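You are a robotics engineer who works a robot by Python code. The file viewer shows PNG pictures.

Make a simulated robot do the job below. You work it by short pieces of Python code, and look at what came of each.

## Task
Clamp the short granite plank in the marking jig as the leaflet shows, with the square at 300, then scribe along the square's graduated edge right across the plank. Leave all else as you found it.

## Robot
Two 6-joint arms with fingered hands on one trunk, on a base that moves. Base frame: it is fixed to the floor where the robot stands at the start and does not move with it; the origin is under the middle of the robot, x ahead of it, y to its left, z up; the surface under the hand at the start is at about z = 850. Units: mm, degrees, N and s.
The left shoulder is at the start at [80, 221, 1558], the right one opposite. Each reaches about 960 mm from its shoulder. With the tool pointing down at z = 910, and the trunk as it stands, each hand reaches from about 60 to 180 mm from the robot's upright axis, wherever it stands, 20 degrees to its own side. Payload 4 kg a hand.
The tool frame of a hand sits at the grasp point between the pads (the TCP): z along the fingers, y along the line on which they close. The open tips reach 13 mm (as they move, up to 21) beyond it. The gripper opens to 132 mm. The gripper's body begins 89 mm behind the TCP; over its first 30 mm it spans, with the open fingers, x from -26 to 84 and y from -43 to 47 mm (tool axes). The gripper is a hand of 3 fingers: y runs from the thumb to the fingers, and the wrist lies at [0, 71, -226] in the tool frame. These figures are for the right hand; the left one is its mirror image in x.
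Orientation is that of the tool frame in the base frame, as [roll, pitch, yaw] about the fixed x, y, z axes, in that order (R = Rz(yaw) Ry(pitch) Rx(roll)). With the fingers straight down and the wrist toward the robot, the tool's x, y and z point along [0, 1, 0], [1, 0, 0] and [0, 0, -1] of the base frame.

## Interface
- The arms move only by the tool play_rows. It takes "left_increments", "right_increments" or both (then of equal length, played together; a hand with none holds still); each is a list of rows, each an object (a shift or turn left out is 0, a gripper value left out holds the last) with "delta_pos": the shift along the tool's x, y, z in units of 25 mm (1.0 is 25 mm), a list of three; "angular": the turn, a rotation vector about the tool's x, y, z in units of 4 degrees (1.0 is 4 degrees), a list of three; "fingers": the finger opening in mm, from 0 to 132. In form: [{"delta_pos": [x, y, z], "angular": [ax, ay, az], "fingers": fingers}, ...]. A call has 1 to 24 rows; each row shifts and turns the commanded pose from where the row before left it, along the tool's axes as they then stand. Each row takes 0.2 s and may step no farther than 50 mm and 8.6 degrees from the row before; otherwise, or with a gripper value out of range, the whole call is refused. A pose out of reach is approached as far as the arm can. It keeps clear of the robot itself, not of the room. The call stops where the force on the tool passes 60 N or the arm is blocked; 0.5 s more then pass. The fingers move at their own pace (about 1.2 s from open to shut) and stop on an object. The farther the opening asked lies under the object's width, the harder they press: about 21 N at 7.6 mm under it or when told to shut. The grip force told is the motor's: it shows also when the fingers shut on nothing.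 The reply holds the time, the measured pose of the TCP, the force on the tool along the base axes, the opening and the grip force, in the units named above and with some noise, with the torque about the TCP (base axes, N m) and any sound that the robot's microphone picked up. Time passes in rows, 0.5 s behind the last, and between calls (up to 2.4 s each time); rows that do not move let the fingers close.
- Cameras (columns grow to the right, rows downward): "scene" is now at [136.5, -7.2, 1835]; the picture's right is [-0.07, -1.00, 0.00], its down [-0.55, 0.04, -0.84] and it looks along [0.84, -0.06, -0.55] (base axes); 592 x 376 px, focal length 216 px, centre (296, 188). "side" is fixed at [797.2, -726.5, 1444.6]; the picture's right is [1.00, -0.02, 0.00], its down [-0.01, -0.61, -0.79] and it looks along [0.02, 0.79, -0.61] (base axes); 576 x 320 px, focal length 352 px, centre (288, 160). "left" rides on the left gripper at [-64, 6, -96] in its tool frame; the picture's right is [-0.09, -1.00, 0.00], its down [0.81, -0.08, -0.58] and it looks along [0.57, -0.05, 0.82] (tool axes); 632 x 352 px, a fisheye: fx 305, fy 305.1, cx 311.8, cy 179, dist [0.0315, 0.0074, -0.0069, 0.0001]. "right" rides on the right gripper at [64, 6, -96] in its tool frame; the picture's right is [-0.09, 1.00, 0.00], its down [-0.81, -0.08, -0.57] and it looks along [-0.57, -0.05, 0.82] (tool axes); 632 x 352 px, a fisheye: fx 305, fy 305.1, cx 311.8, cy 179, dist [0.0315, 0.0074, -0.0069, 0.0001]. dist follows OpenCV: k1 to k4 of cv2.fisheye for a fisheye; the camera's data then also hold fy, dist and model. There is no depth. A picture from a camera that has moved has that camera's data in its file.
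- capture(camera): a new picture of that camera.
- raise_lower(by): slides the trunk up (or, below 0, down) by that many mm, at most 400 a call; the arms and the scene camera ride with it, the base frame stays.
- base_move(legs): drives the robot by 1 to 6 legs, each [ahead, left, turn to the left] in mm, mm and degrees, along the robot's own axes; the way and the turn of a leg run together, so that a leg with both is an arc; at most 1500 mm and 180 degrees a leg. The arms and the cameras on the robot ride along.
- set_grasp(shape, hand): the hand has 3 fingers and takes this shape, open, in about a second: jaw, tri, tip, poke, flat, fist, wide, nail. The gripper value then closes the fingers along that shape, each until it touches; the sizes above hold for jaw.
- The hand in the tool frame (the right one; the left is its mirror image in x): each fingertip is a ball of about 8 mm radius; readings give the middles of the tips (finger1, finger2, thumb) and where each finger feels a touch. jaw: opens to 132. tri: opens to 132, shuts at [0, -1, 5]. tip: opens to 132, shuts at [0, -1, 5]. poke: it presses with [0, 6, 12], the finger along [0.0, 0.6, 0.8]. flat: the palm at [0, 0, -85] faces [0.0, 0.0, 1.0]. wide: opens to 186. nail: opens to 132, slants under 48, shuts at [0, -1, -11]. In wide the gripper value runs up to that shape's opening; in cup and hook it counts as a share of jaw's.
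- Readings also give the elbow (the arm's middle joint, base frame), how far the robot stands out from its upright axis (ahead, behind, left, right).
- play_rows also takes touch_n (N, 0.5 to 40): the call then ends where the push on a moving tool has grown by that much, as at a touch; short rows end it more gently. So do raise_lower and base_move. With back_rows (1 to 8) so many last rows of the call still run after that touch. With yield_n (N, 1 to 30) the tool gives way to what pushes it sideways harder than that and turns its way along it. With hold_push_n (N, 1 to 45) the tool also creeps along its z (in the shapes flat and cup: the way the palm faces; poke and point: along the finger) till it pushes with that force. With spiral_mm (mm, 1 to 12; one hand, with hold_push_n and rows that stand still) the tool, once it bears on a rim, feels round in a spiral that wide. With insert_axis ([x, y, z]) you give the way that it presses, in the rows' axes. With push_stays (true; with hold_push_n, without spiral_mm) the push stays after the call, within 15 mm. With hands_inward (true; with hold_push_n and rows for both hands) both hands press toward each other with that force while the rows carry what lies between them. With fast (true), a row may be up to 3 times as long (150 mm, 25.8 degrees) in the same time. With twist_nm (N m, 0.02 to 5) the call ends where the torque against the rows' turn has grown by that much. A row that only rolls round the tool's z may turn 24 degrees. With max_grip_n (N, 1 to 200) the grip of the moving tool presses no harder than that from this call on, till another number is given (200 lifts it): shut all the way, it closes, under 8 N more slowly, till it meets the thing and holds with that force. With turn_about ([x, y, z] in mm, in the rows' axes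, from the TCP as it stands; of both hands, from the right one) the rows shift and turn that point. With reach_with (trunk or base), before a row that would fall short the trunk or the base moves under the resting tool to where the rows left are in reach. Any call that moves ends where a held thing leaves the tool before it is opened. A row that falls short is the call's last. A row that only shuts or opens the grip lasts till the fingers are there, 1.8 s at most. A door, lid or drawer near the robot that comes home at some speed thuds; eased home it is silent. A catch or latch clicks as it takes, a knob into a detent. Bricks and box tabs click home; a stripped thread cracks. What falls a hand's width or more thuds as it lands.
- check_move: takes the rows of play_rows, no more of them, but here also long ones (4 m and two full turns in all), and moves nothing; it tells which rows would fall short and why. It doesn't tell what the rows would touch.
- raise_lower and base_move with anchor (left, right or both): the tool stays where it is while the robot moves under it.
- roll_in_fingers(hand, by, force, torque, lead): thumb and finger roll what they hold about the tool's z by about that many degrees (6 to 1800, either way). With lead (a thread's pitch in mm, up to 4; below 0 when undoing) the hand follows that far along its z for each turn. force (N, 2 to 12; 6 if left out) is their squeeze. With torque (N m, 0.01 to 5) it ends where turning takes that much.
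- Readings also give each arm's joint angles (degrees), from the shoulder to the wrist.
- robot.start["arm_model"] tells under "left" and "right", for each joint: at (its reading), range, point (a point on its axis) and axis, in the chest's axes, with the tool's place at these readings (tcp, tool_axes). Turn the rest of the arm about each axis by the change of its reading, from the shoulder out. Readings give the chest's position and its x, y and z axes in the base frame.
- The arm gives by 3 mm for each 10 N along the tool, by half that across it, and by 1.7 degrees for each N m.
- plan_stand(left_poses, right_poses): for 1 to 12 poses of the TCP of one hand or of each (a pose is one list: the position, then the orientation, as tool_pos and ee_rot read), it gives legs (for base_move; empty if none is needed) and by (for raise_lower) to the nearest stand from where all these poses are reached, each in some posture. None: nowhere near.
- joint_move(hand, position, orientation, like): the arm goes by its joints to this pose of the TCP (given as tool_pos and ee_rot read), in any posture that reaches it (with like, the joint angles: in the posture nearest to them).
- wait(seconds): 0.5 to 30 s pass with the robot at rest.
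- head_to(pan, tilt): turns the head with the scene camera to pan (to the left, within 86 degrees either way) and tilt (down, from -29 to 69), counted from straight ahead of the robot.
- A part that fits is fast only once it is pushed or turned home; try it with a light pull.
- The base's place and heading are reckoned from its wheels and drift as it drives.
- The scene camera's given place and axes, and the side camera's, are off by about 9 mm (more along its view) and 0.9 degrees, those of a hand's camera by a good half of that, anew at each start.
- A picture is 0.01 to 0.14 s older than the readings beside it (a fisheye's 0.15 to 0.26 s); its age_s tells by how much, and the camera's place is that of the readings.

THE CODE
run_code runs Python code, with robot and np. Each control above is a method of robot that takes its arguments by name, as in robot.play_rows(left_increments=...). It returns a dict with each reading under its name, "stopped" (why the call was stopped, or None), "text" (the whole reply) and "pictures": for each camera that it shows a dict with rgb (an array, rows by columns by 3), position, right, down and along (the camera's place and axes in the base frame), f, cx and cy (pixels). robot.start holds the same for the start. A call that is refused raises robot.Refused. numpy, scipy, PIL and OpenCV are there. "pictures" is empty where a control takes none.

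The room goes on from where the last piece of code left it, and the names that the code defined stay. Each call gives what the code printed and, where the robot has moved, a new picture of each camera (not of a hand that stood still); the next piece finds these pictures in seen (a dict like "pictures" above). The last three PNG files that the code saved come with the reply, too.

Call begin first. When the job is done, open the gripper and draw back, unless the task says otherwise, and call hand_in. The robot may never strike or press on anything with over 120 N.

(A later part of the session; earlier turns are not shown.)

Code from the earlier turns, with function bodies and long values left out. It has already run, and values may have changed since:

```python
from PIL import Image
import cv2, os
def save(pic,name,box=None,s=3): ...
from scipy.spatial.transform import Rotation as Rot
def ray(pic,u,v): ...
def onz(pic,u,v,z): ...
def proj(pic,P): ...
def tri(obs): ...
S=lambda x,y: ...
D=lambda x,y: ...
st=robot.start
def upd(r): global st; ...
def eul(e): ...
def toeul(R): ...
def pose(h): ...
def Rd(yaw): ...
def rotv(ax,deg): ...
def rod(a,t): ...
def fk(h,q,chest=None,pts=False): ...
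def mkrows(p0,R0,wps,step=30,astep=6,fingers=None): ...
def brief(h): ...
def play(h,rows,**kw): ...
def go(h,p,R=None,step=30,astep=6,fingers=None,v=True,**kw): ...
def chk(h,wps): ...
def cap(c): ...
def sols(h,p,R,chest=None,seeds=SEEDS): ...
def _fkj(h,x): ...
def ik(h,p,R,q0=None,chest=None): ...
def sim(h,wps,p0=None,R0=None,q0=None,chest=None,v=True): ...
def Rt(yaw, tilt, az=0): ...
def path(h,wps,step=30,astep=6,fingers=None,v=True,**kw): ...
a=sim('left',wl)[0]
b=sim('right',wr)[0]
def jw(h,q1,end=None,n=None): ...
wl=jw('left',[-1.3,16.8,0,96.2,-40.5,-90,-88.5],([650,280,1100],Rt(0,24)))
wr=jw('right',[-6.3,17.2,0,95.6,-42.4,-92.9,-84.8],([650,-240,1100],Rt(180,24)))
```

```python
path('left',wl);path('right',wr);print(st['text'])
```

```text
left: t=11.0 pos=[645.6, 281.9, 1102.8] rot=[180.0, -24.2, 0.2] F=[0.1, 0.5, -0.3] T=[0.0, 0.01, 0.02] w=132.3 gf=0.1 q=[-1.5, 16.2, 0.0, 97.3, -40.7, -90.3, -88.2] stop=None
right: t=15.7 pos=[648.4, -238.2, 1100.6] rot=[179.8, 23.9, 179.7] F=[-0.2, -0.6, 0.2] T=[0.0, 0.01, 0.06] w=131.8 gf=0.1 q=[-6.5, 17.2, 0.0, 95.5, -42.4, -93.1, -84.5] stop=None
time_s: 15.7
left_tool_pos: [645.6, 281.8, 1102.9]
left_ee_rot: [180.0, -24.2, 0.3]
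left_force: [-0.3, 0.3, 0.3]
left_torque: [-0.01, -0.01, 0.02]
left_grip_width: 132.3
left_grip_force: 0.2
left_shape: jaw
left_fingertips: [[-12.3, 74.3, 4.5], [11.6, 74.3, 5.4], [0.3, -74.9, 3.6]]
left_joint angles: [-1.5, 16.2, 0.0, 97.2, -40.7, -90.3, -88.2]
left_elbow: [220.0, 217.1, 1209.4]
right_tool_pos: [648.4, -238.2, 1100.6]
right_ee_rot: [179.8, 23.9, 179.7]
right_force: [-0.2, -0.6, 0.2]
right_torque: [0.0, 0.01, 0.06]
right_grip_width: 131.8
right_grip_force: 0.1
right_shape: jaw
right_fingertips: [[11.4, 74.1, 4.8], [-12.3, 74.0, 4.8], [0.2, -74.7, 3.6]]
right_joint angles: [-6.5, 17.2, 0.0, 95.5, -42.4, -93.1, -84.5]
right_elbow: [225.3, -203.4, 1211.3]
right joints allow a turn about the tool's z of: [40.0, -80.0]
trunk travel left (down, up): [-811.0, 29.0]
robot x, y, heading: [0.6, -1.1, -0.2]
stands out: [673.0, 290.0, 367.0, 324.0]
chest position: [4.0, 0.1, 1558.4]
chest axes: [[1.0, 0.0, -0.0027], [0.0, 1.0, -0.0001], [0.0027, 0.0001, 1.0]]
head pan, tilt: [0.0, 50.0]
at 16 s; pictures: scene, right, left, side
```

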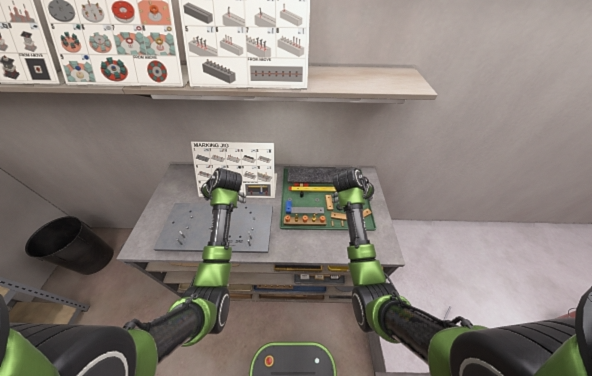

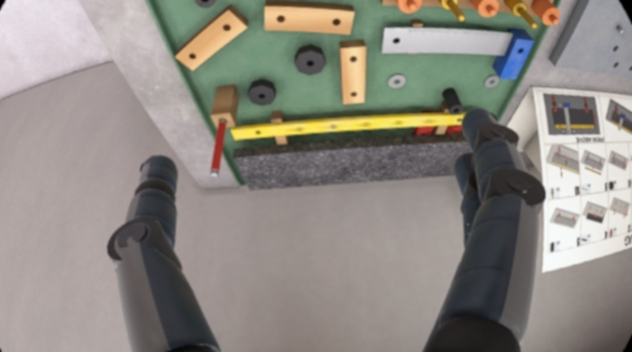

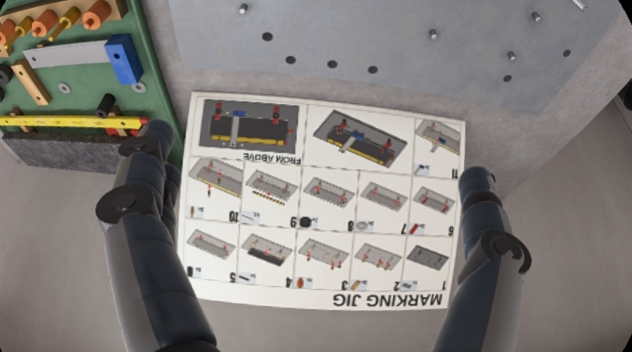

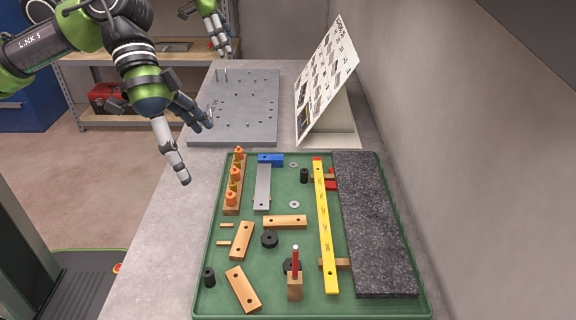

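```python
wide0=seen['left']
r=upd(robot.base_move(legs=[[140,100,0]]));print(r['stopped'],r['robot x, y, heading'])
r=upd(robot.raise_lower(by=-50));print(r['text'])
```

```text
None [140.1, 97.2, 0.2]
time_s: 19.4
left_tool_pos: [783.3, 382.3, 1053.2]
left_ee_rot: [179.9, -24.2, 0.5]
left_force: [0.2, 0.1, -0.8]
left_torque: [-0.01, 0.05, -0.01]
left_grip_width: 132.3
left_grip_force: 0.1
left_shape: jaw
left_fingertips: [[-12.3, 74.3, 4.5], [11.6, 74.3, 5.4], [0.3, -74.9, 3.6]]
left_joint angles: [-1.4, 16.2, 0.0, 97.4, -40.7, -90.4, -88.4]
left_elbow: [359.8, 318.1, 1155.5]
right_tool_pos: [787.3, -135.3, 1052.2]
right_ee_rot: [179.9, 23.9, 179.9]
right_force: [0.2, -0.6, -0.4]
right_torque: [-0.03, 0.05, 0.01]
right_grip_width: 131.8
right_grip_force: 0.1
right_shape: jaw
right_fingertips: [[11.4, 74.1, 4.8], [-12.3, 74.0, 4.8], [0.2, -74.7, 3.6]]
right_joint angles: [-6.5, 17.1, 0.0, 95.9, -42.4, -93.3, -84.7]
right_elbow: [365.6, -105.9, 1163.4]
trunk travel left (down, up): [-761.0, 79.0]
robot x, y, heading: [140.1, 97.2, 0.2]
stands out: [671.0, 290.0, 367.0, 324.0]
chest position: [142.4, 99.5, 1507.8]
chest axes: [[1.0, 0.0035, -0.0025], [-0.0035, 1.0, -0.0001], [0.0025, 0.0001, 1.0]]
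head pan, tilt: [0.0, 50.0]
at 19 s; pictures: scene, right, left, side
```

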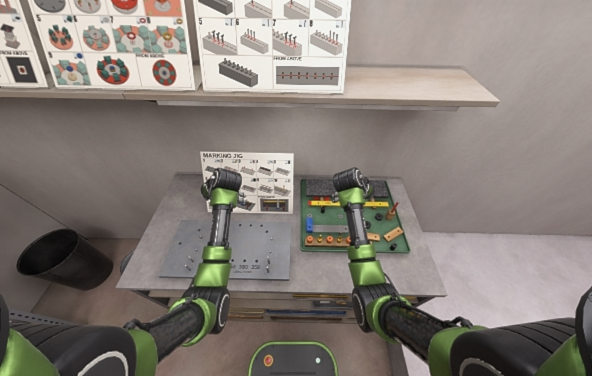

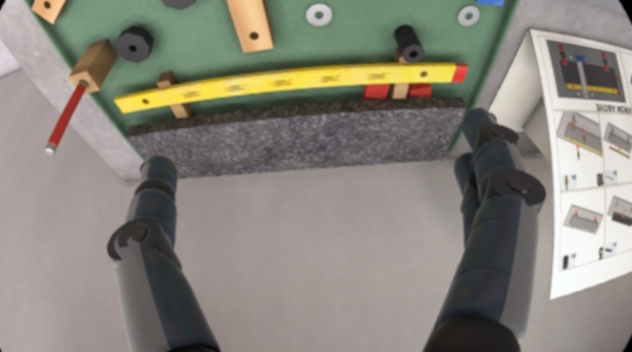

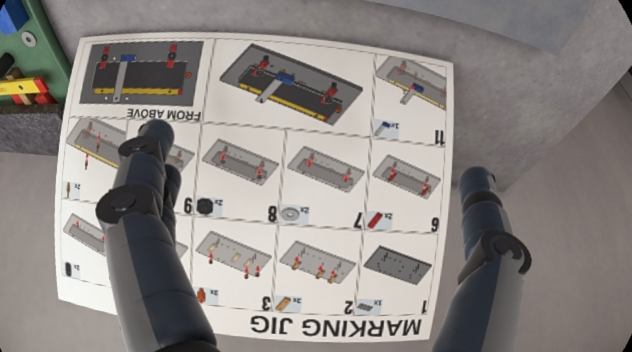

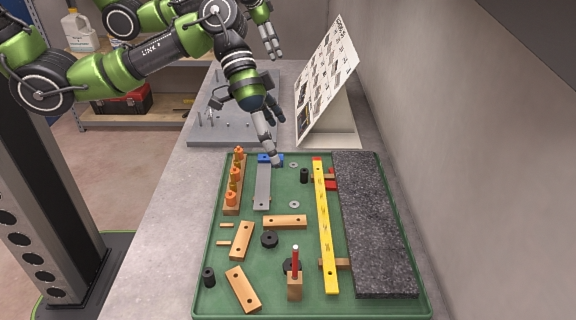

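```python
w1=seen['left']
print(tri([(wide0,192,92),(w1,77,37)]))
print(tri([(wide0,464,118),(w1,453,61)]))
print(tri([(wide0,448,308),(w1,429,345)]))
print(tri([(seen['right'],550,298),(w1,57,300)]))
print(tri([(seen['right'],531,28),(w1,77,37)]))
def rect(pic,O,U,V,w,h,s=4,interp=cv2.INTER_CUBIC):
    a,b=np.meshgrid(np.arange(int(w*s))/s,np.arange(int(h*s))/s)
    Pw=np.array(O,float)+a[...,None]*np.array(U,float)+b[...,None]*np.array(V,float)
    m=proj(pic,Pw).astype(np.float32)
    return cv2.remap(pic['rgb'],m[...,0],m[...,1],interp)
```

```text
(array([845.6, 118.3, 860.5]), [array([-0.1,  0.4]), array([ 0.2, -0.4])])
(array([868.8, 543. , 833.9]), [array([ 0.3, -0. ]), array([-0.4,  0. ])])
(array([ 957.9,  506.2, 1118.2]), [array([0.2, 0.1]), array([-0.4, -0.2])])
(array([1001.6,  110. , 1108.4]), [array([1.1, 4.9]), array([ 0.9, -4.8])])
(array([847.9, 109.3, 850.1]), [array([-0.1,  3.6]), array([-0.2, -3.4])])
at 19 s; pictures: none, as the robot has not moved
```

```python
go('right',[720,-220,1090],Rt(180,15))
LO=np.array([1005.,543,1109]);LU=np.array([-0.01,-1,0]);LV=np.array([-0.512,0,-0.859]);LN=np.array([-0.859,0,0.512])
cells={}
def avgcap(c,n=3):
    ps=[cap(c) for i in range(n)]
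    p=dict(ps[-1]);p['rgb']=np.mean([q['rgb'] for q in ps],0).round().astype(np.uint8)
    for k in('position','right','down','along'):p[k]=np.mean([q[k] for q in ps],0)
    return p
def cellview(i,j,d=42):
    c=LO+LU*(50+83*j)+LV*(75+90*i)
    go('left',c+LN*d,Rt(0,24),v=False)
    if st['stopped']:print(st['stopped'])
    cells[i,j]=avgcap('left')
W=[(LO+LU*(50+83*j)+LV*(75+90*i)+LN*42,Rt(0,24)) for i,j in[(0,0),(0,4),(1,4),(1,0),(2,0),(2,4)]]
e,_=sim('left',W)
if e<3:
    for j in range(5):cellview(0,j)
    ims=[rect(cells[0,j],LO+LU*(83*j)+LV*22,LU,LV,100,105,7) for j in range(5)]
    Image.fromarray(np.hstack(ims[:2])).save('a.png');Image.fromarray(np.hstack(ims[2:4])).save('b.png');Image.fromarray(ims[4]).save('c.png')
```

```text
right: t=20.8 pos=[717.6, -221.5, 1090.2] rot=[179.7, 15.1, -180.0] F=[-0.3, 0.2, 0.7] T=[-0.04, -0.01, 0.0] w=131.8 gf=0.1 q=[4.2, 14.4, 0.0, 108.7, -39.5, -101.5, -104.4] stop=None
[ 930.   493.  1066.1] err 0.1 [  9.1  42.8   0.   56.1 -37.7 -72.7 -87.6]
[ 926.7  161.  1066.1] err 0.1 [-20.7  50.4   0.   41.9 -45.4 -87.8 -60.7]
[880.6 161.  988.8] err 0.0 [-22.2  40.7   0.   47.  -45.6 -85.7 -56.4]
[883.9 493.  988.8] err 0.1 [  9.9  33.2   0.   60.  -38.7 -67.8 -84.5]
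[837.9 493.  911.5] err 0.0 [ 10.8  26.    0.   59.  -40.9 -60.8 -79.3]
[834.5 161.  911.5] err 0.1 [-24.   34.    0.   45.6 -46.2 -81.3 -49.3]
at 28 s; pictures: scene, right, left, side, a.png, b.png, c.png
```

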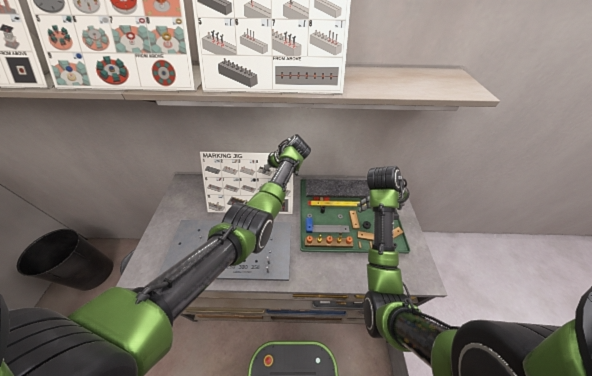

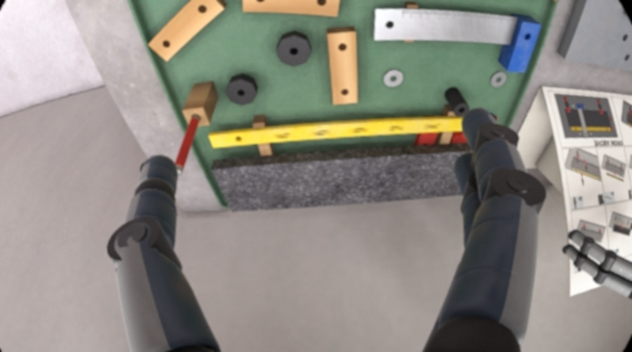

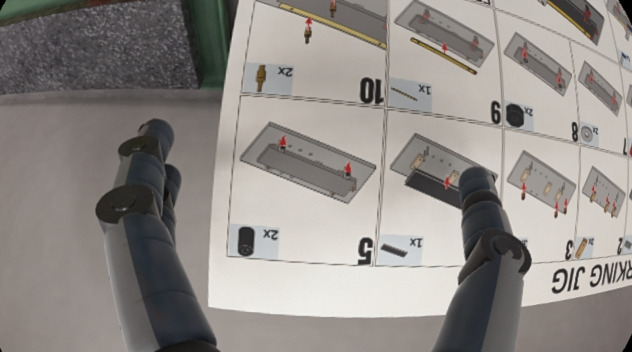

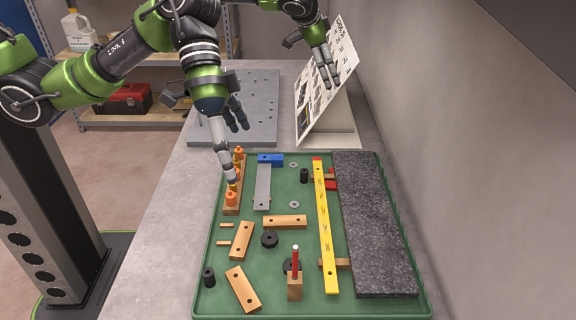

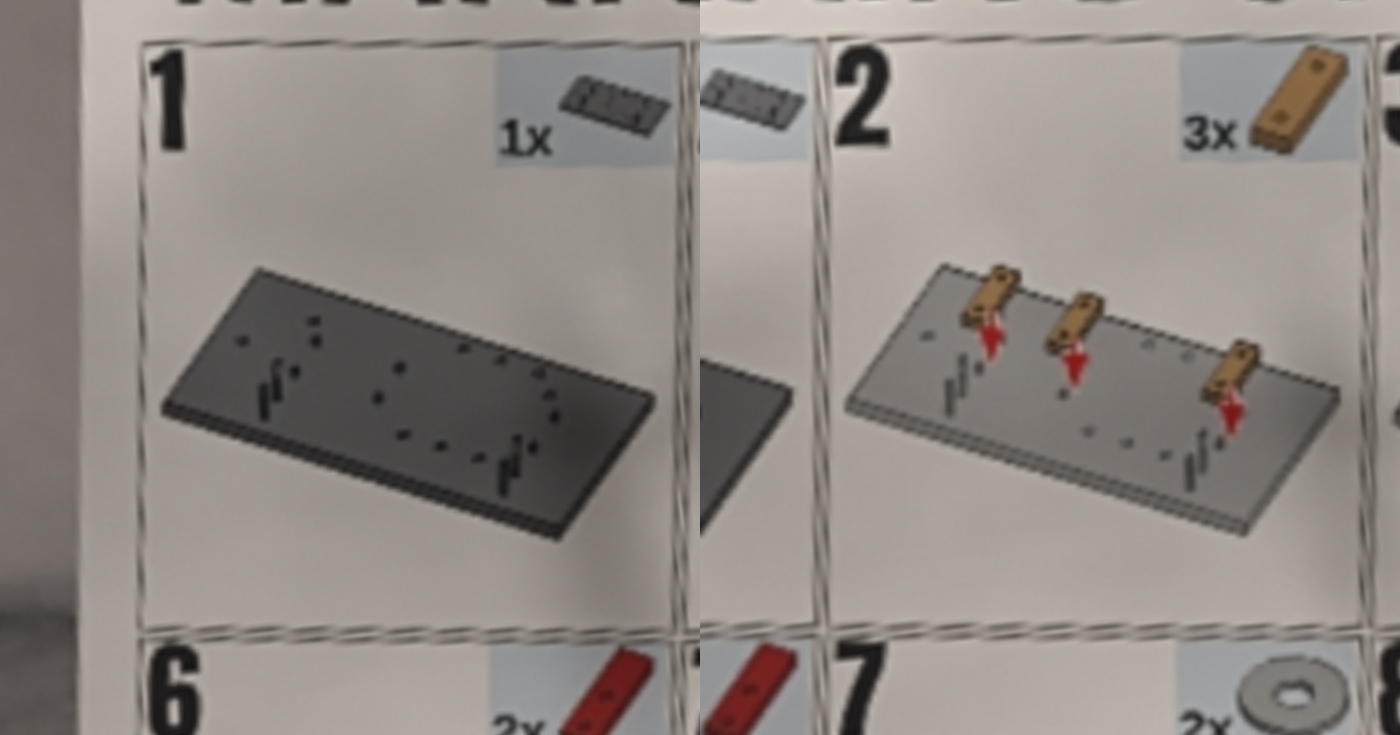

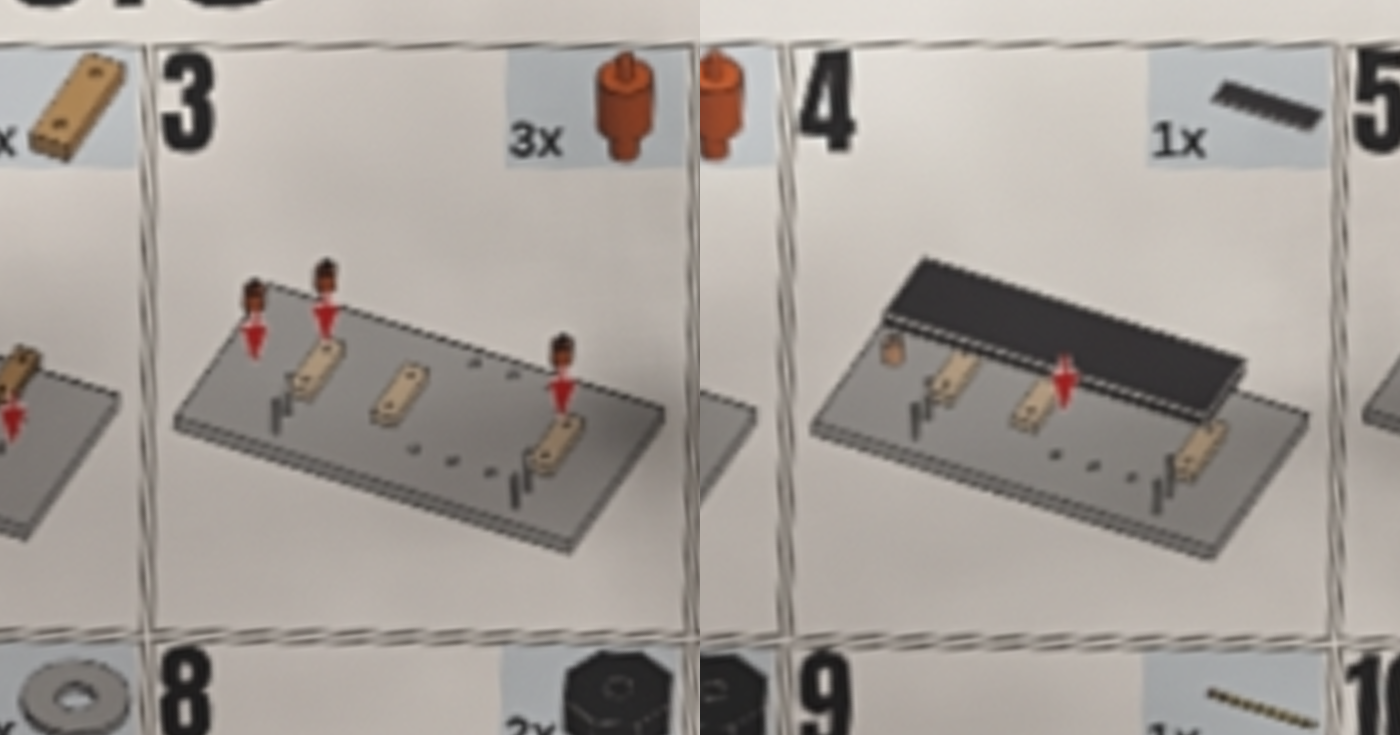

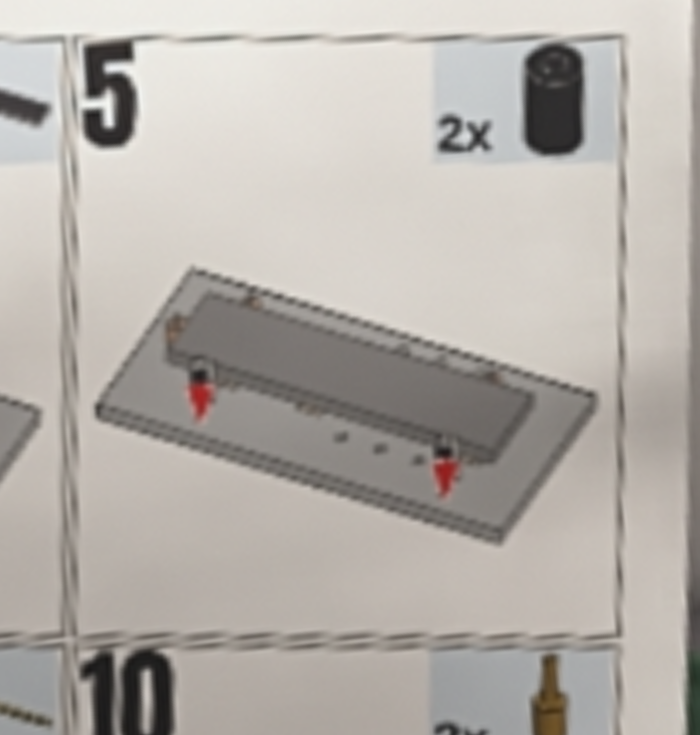

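```python
for j in range(4,-1,-1):cellview(1,j,36)
ims=[rect(cells[1,j],LO+LU*(80*j)+LV*108,LU,LV,100,95,8) for j in range(5)]
Image.fromarray(np.hstack(ims[:2])).save('a.png');Image.fromarray(np.hstack(ims[2:4])).save('b.png');Image.fromarray(ims[4]).save('c.png')
```

```text
at 35 s; pictures: scene, left, side, a.png, b.png, c.png
```

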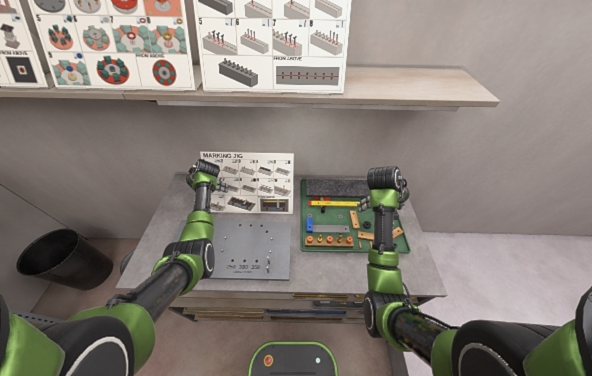

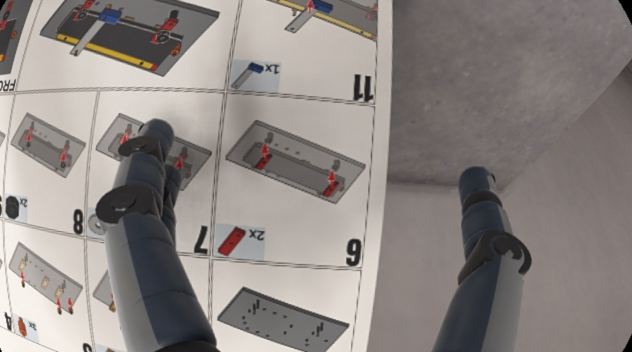

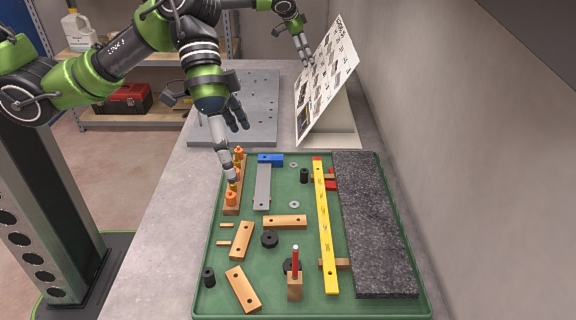

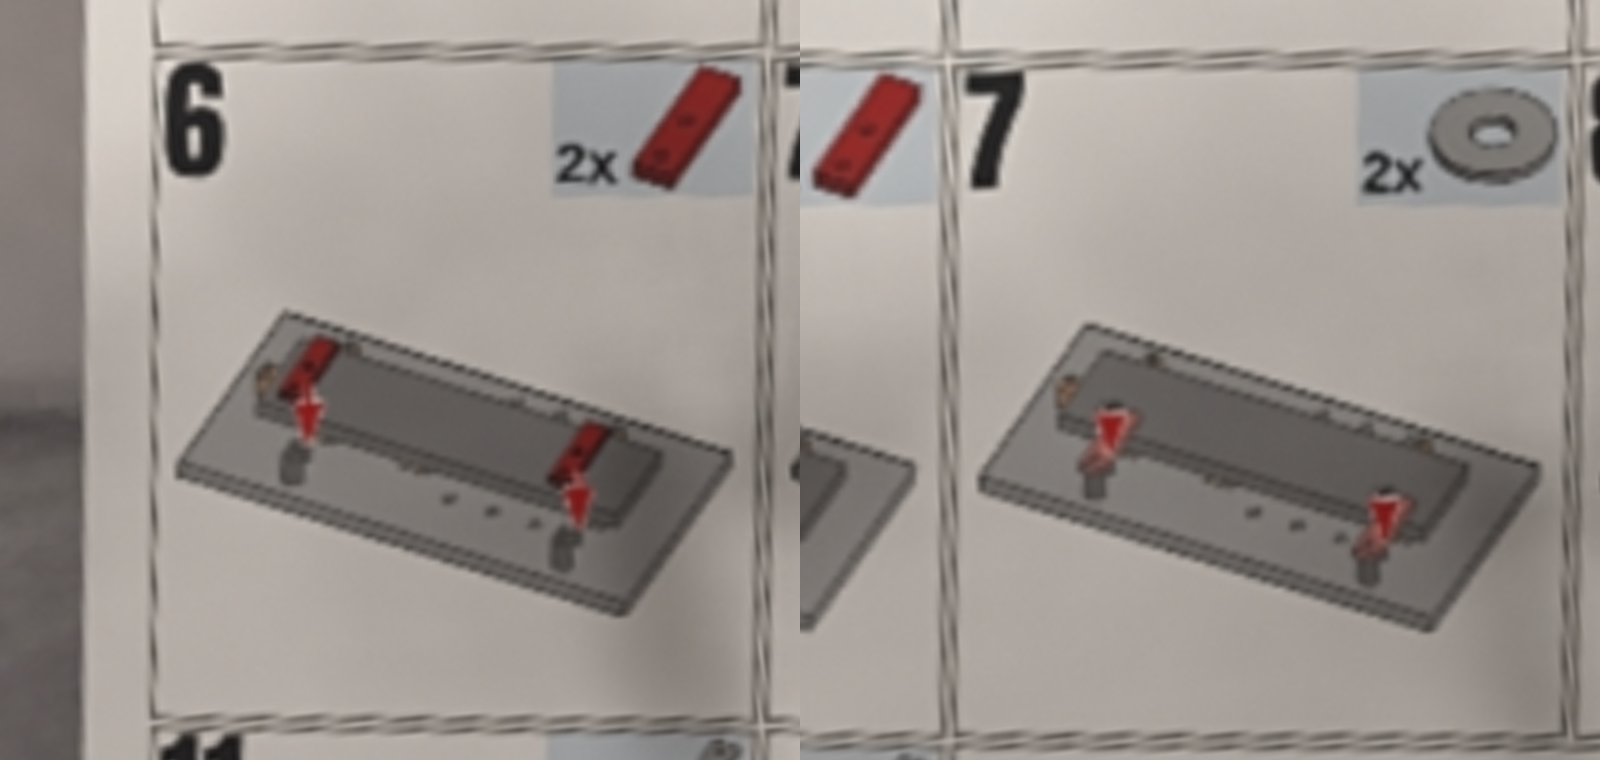

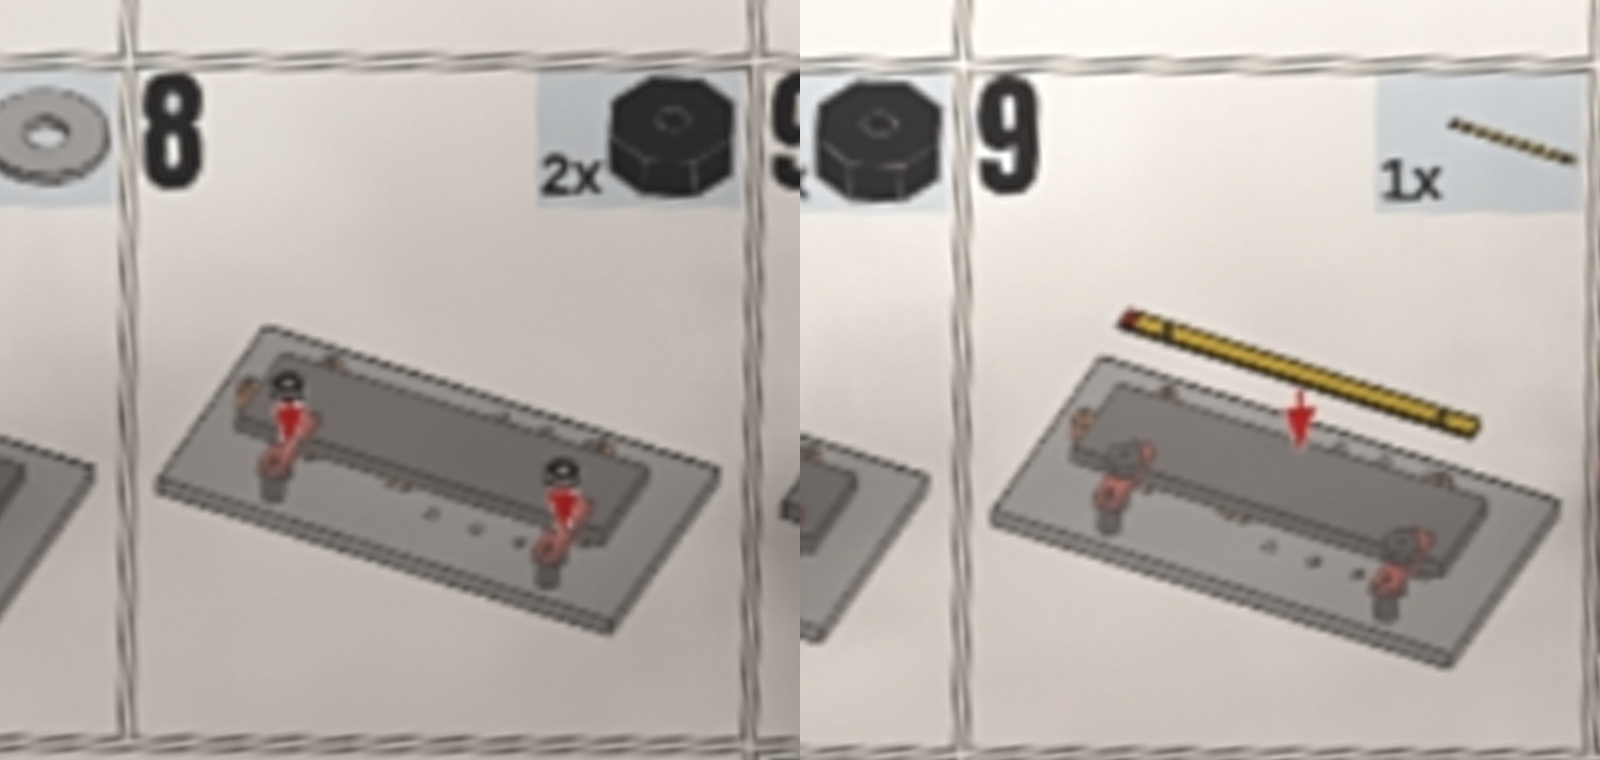

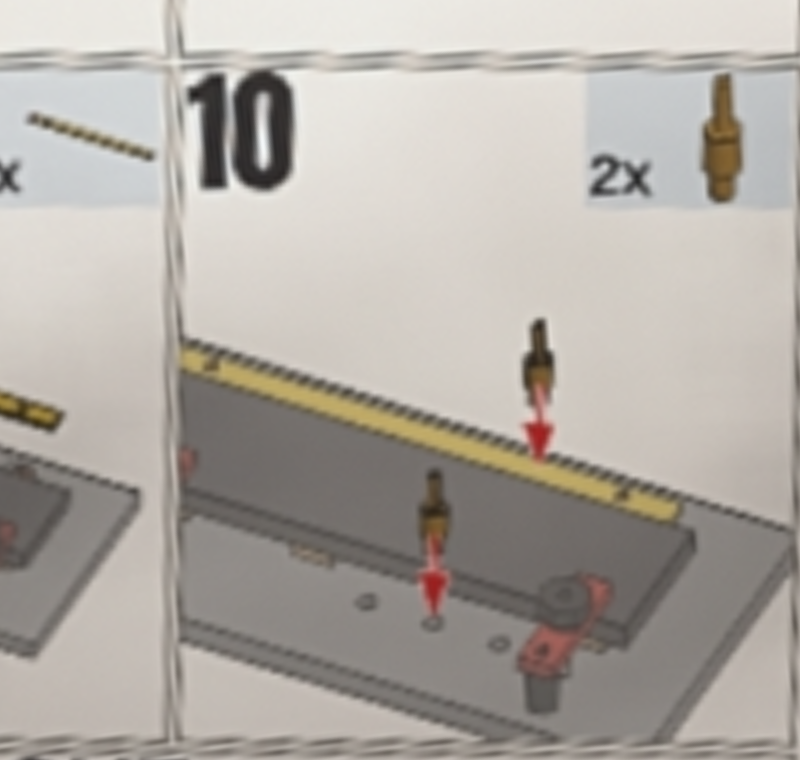

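```python
for j in (0,1.5,3.5):cellview(2,j,40)
Image.fromarray(rect(cells[2,0],LO+LV*195,LU,LV,100,105,9)).save('a.png')
Image.fromarray(rect(cells[2,1.5],LO+LU*85+LV*195,LU,LV,180,105,8)).save('b.png')
Image.fromarray(rect(cells[2,3.5],LO+LU*250+LV*195,LU,LV,180,105,8)).save('c.png')
```

```text
at 41 s; pictures: scene, left, side, a.png, b.png, c.png
```

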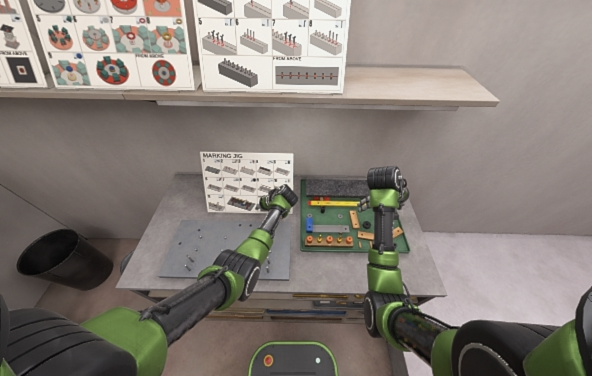

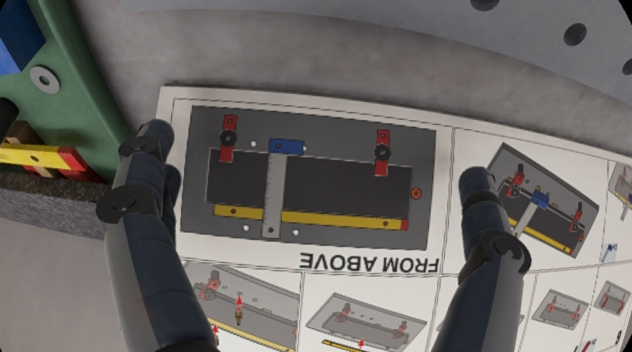

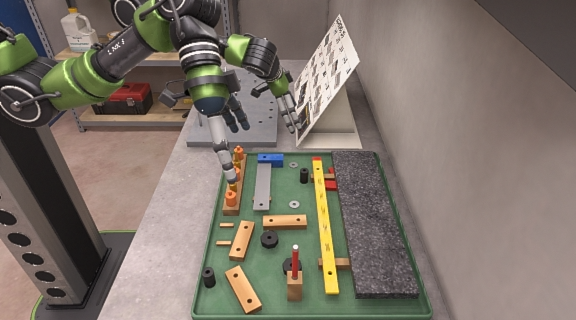

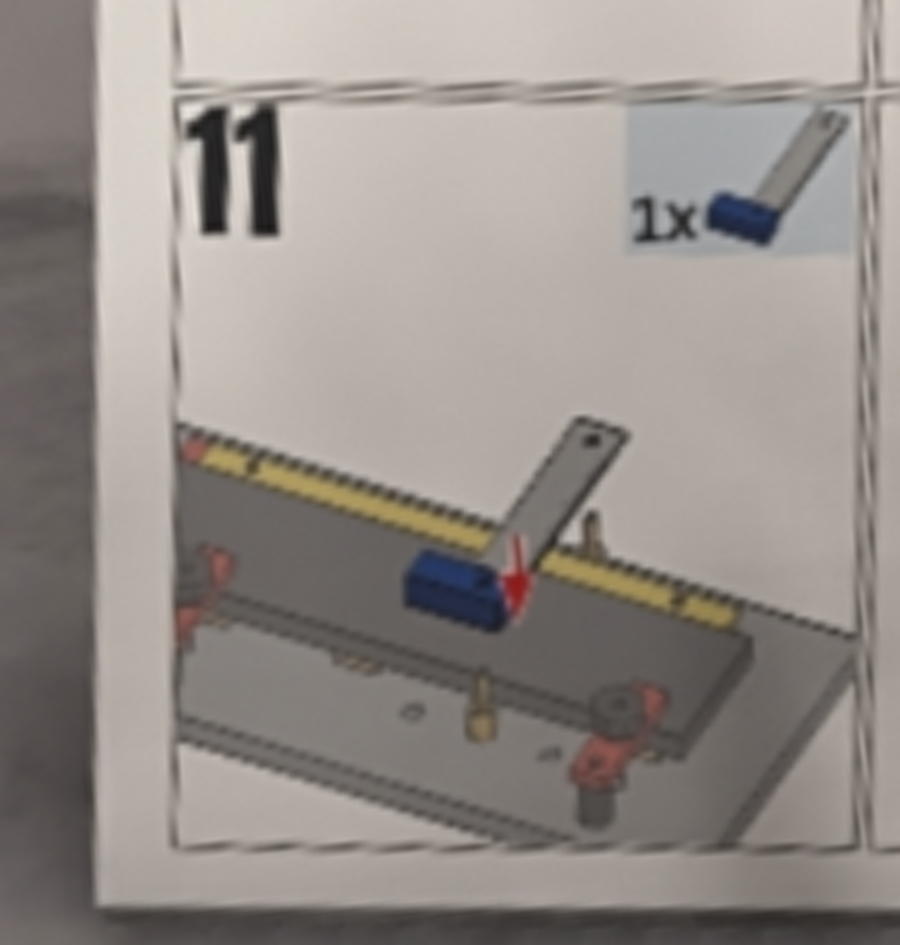

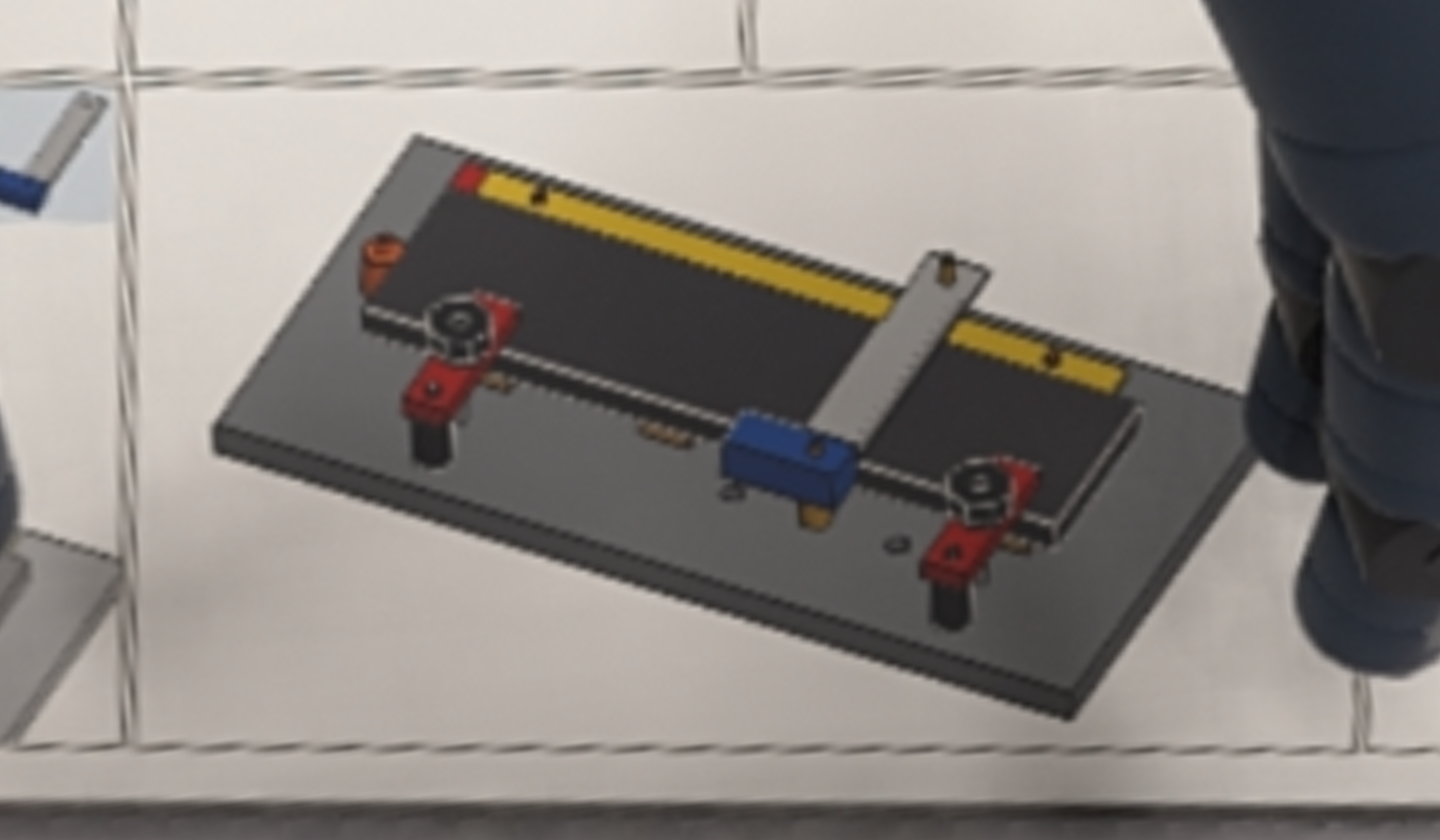

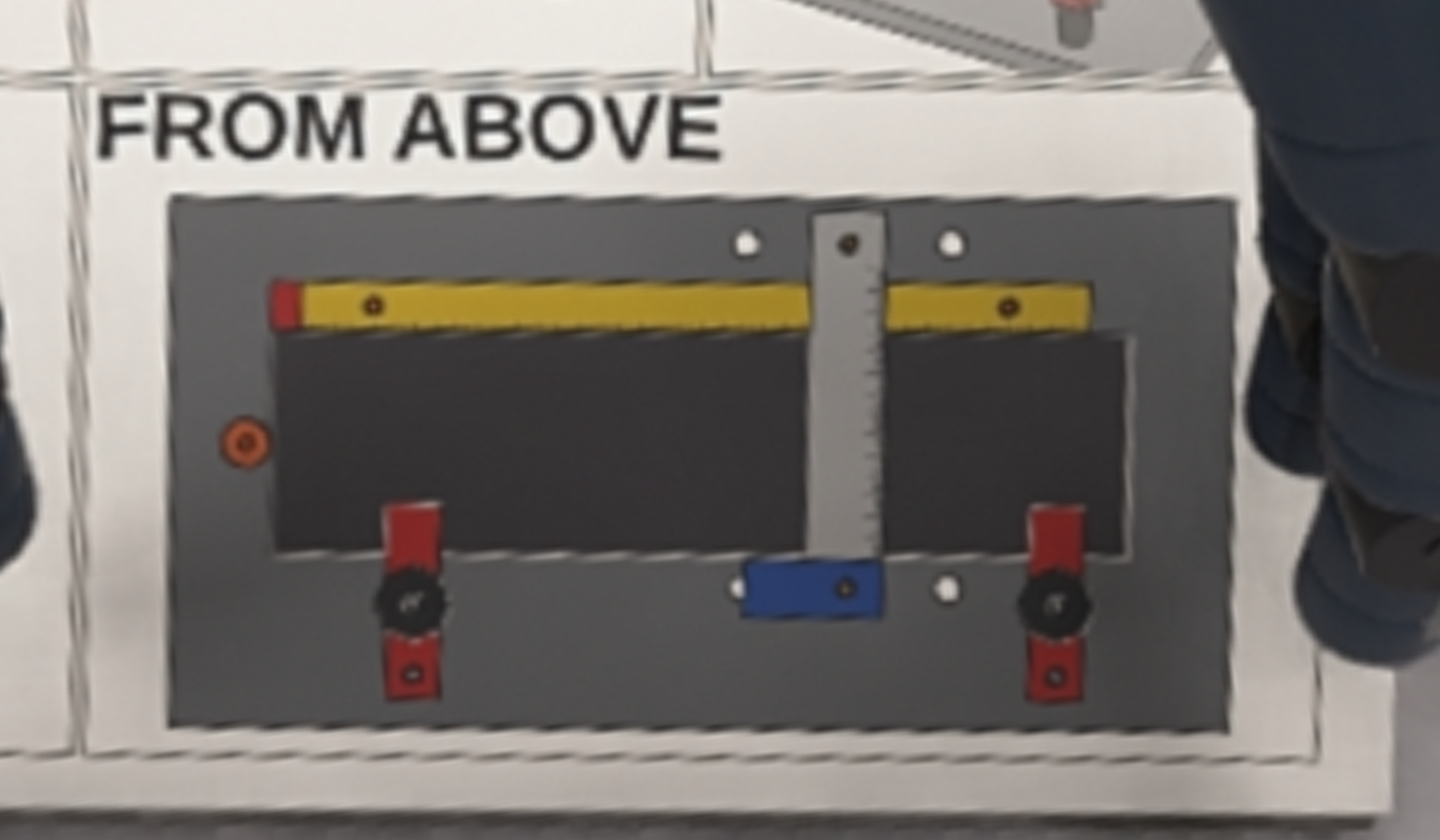

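```python
def shot(h,n=2):
    p=avgcap(h,n); 
    p['tp'],p['tR']=pose(h); p['h']=h
    return p
def still(h,n=2):
    return upd(robot.play_rows(**{h+'_increments':[{}]*n}))
go('left',[760,260,1010],Rt(0,10))
VL=[([720,270,1000],Rt(0,-5)),([700,500,1000],Rt(0,-5)),([680,480,1010],Rt(-40,-5)),([660,330,1010],Rt(-55,0)),([680,200,1000],Rt(-70,15,90)),([640,450,1010],Rt(-55,25,90)),([640,400,1060],Rt(-10,-8)),([700,400,990],Rt(25,5))]
e,_=sim('left',VL)
```

```text
left: t=42.0 pos=[759.2, 257.7, 1014.2] rot=[179.9, -10.1, -0.1] F=[-1.1, -0.2, 0.7] T=[0.05, -0.02, 0.05] w=132.3 gf=0.0 q=[-15.2, 22.0, 0.0, 84.8, -42.6, -104.5, -83.4] stop=None
[ 720.  270. 1000.] err 0.0 [ -13.4   24.7    0.    78.8  -41.4 -112.6  -92. ]
[ 700.  500. 1000.] err 0.0 [  12.1   21.1    0.    84.3  -40.4  -97.7 -112.5]
[ 680.  480. 1010.] err 0.0 [  13.4   11.8    0.    99.9  -23.6  -82.9 -148.1]
[ 660.  330. 1010.] err 0.0 [  -4.9    2.4    0.   111.2  -24.5  -81.6 -143.7]
[ 680.  200. 1000.] err 0.0 [ -27.5   10.3    0.    97.3  -40.3  -82.8 -141.8]
[ 640.  450. 1010.] err 0.0 [  -0.7   -2.2    0.   109.7  -44.7  -70.5 -151.6]
[ 640.  400. 1060.] err 0.0 [   1.    13.1    0.   106.4  -42.8 -111.5 -123.3]
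[700. 400. 990.] err 0.0 [   1.5   17.6    0.    88.1  -39.8 -113.2  -78.9]
at 42 s; pictures: scene, left, side
```

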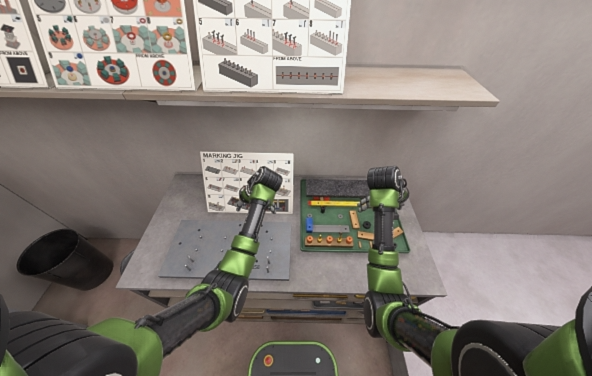

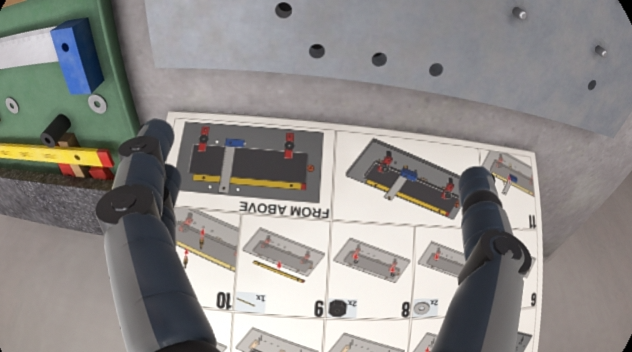

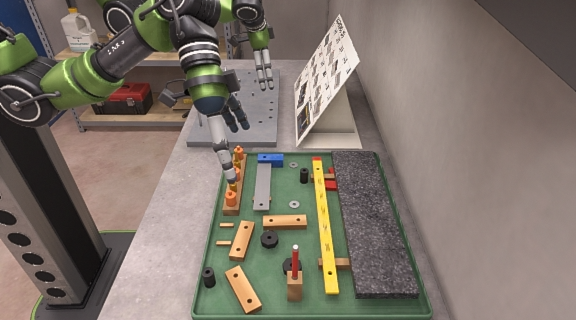

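```python
CAMP={'left':np.array([-64,6,-96.]),'right':np.array([64,6,-96.])}
CAMA={'left':np.array([.57,-.05,.82]),'right':np.array([-.57,-.05,.82])}
def aim(h,tgt,R,ztcp):
    a=R@CAMA[h];c=R@CAMP[h]
    d=(tgt[2]-(ztcp+c[2]))/a[2]
    return np.array(tgt,float)-a*d-c,R
VL=[aim('left',t,R,z) for t,R,z in [([720,290,865],Rt(0,-5),1000),([720,500,865],Rt(0,-10),1000),([660,500,865],Rt(-30,-15),1010),([660,420,865],Rt(-55,15,90),1010),([680,260,865],Rt(-55,20,90),1000),([650,260,865],Rt(-65,35,90),1000),([680,400,865],Rt(-50,25,120),1060),([720,480,865],Rt(25,0),990)]]
e,_=sim('left',VL)
```

```text
[ 640.1  282.4 1000. ] err 15.3 [ -14.2   12.2    0.    96.9  -43.1 -115.   -95.6]
[ 655.1  492.7 1000. ] err 0.0 [  11.8   16.9    0.    89.9  -42.3 -102.5 -116.9]
[ 612.8  539.2 1010. ] err 0.0 [  20.5   11.6    0.    99.9  -28.8  -91.3 -151.2]
[ 599.9  455.9 1010. ] err 0.0 [   6.4   -7.3    0.   118.3  -31.1  -71.6 -157.1]
[ 624.9  281.3 1000. ] err 0.0 [ -24.3    0.5    0.   106.9  -50.4  -87.5 -134.2]
[ 609.   253.1 1000. ] err 0.0 [ -34.6    1.8    0.   100.2  -61.   -89.7 -140.1]
[ 637.7  413.8 1060. ] err 0.0 [  -5.     7.7    0.   108.8  -45.3  -92.4 -156.6]
[641.9 435.3 990. ] err 2.4 [   6.2   12.1    0.    95.5  -42.4 -115.   -87.6]
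at 42 s; pictures: none, as the robot has not moved
```

```python
VL[0]=aim('left',[740,290,865],Rt(-5,0),1000);VL[7]=aim('left',[750,480,865],Rt(22,4),990)
VL=VL[:7]+[aim('left',[720,420,865],Rt(-20,0),1010)]+VL[7:]
e,_=sim('left',VL,v=False);print(e)
SL=[]
if e<2:
  for p,R in VL:
    go('left',p,R,v=False);still('left');print(brief('left'));SL.append(shot('left'))
    if st['stopped']:break
def sheet(pics,name,cols=2,s=1.25):
    ims=[p['rgb'] if isinstance(p,dict) else p for p in pics]
    while len(ims)%cols: ims.append(np.zeros_like(ims[0]))
    save(np.vstack([np.hstack(ims[i:i+cols]) for i in range(0,len(ims),cols)]),name,None,s)
sheet(SL[:4],'a.png');sheet(SL[4:],'b.png')
```

```text
0.03002871517526953
left: t=44.4 pos=[643.2, 294.8, 997.8] rot=[179.9, 0.2, -4.7] F=[0.2, -0.7, 0.4] T=[0.04, -0.01, 0.0] w=132.3 gf=0.1 q=[-13.1, 8.5, 0.0, 101.6, -42.6, -110.5, -97.2] stop=None
left: t=47.3 pos=[654.3, 490.6, 999.3] rot=[-179.7, 9.9, 0.0] F=[0.4, 0.2, -0.4] T=[0.0, -0.05, 0.01] w=132.3 gf=0.1 q=[11.5, 16.4, 0.0, 90.5, -42.5, -102.4, -116.5] stop=None
left: t=49.5 pos=[614.6, 538.4, 1010.9] rot=[172.2, 13.1, -31.1] F=[0.2, 0.5, 0.6] T=[-0.01, 0.01, -0.01] w=132.3 gf=0.0 q=[20.3, 11.8, 0.0, 99.9, -28.8, -91.3, -151.2] stop=None
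left: t=51.8 pos=[597.9, 455.9, 1011.2] rot=[-171.1, 12.4, -53.8] F=[0.1, 0.1, 0.3] T=[0.0, 0.03, -0.02] w=132.3 gf=0.1 q=[6.6, -7.6, 0.0, 118.7, -31.1, -71.4, -157.1] stop=None
left: t=54.6 pos=[627.2, 281.7, 1002.5] rot=[-168.3, 16.0, -53.4] F=[-0.3, -0.4, -0.1] T=[0.02, -0.02, 0.0] w=132.3 gf=0.0 q=[-23.8, 0.7, 0.0, 107.2, -50.1, -87.1, -134.7] stop=None
left: t=56.4 pos=[609.0, 253.6, 998.7] rot=[-163.7, 31.4, -60.5] F=[-0.5, -0.5, -0.7] T=[-0.01, -0.01, 0.0] w=132.3 gf=0.1 q=[-34.4, 1.6, 0.0, 100.4, -61.0, -89.5, -140.0] stop=None
left: t=58.8 pos=[637.3, 413.7, 1061.1] rot=[-175.1, 24.3, -48.8] F=[0.3, 0.0, -0.4] T=[0.01, -0.01, -0.02] w=132.3 gf=0.1 q=[-5.0, 7.5, 0.0, 109.5, -45.3, -92.3, -156.5] stop=None
left: t=61.3 pos=[619.7, 447.1, 1009.5] rot=[179.9, 0.0, -20.0] F=[-0.5, -0.6, 0.6] T=[0.01, -0.04, 0.02] w=132.3 gf=0.1 q=[9.0, 2.0, 0.0, 111.6, -34.1, -91.1, -126.9] stop=None
left: t=64.2 pos=[657.4, 438.6, 989.2] rot=[179.0, -3.7, 21.6] F=[-0.7, 0.0, 0.7] T=[0.05, -0.03, -0.02] w=132.3 gf=0.1 q=[6.3, 11.4, 0.0, 96.5, -41.3, -110.4, -87.6] stop=None
at 64 s; pictures: scene, left, side, a.png, b.png
```

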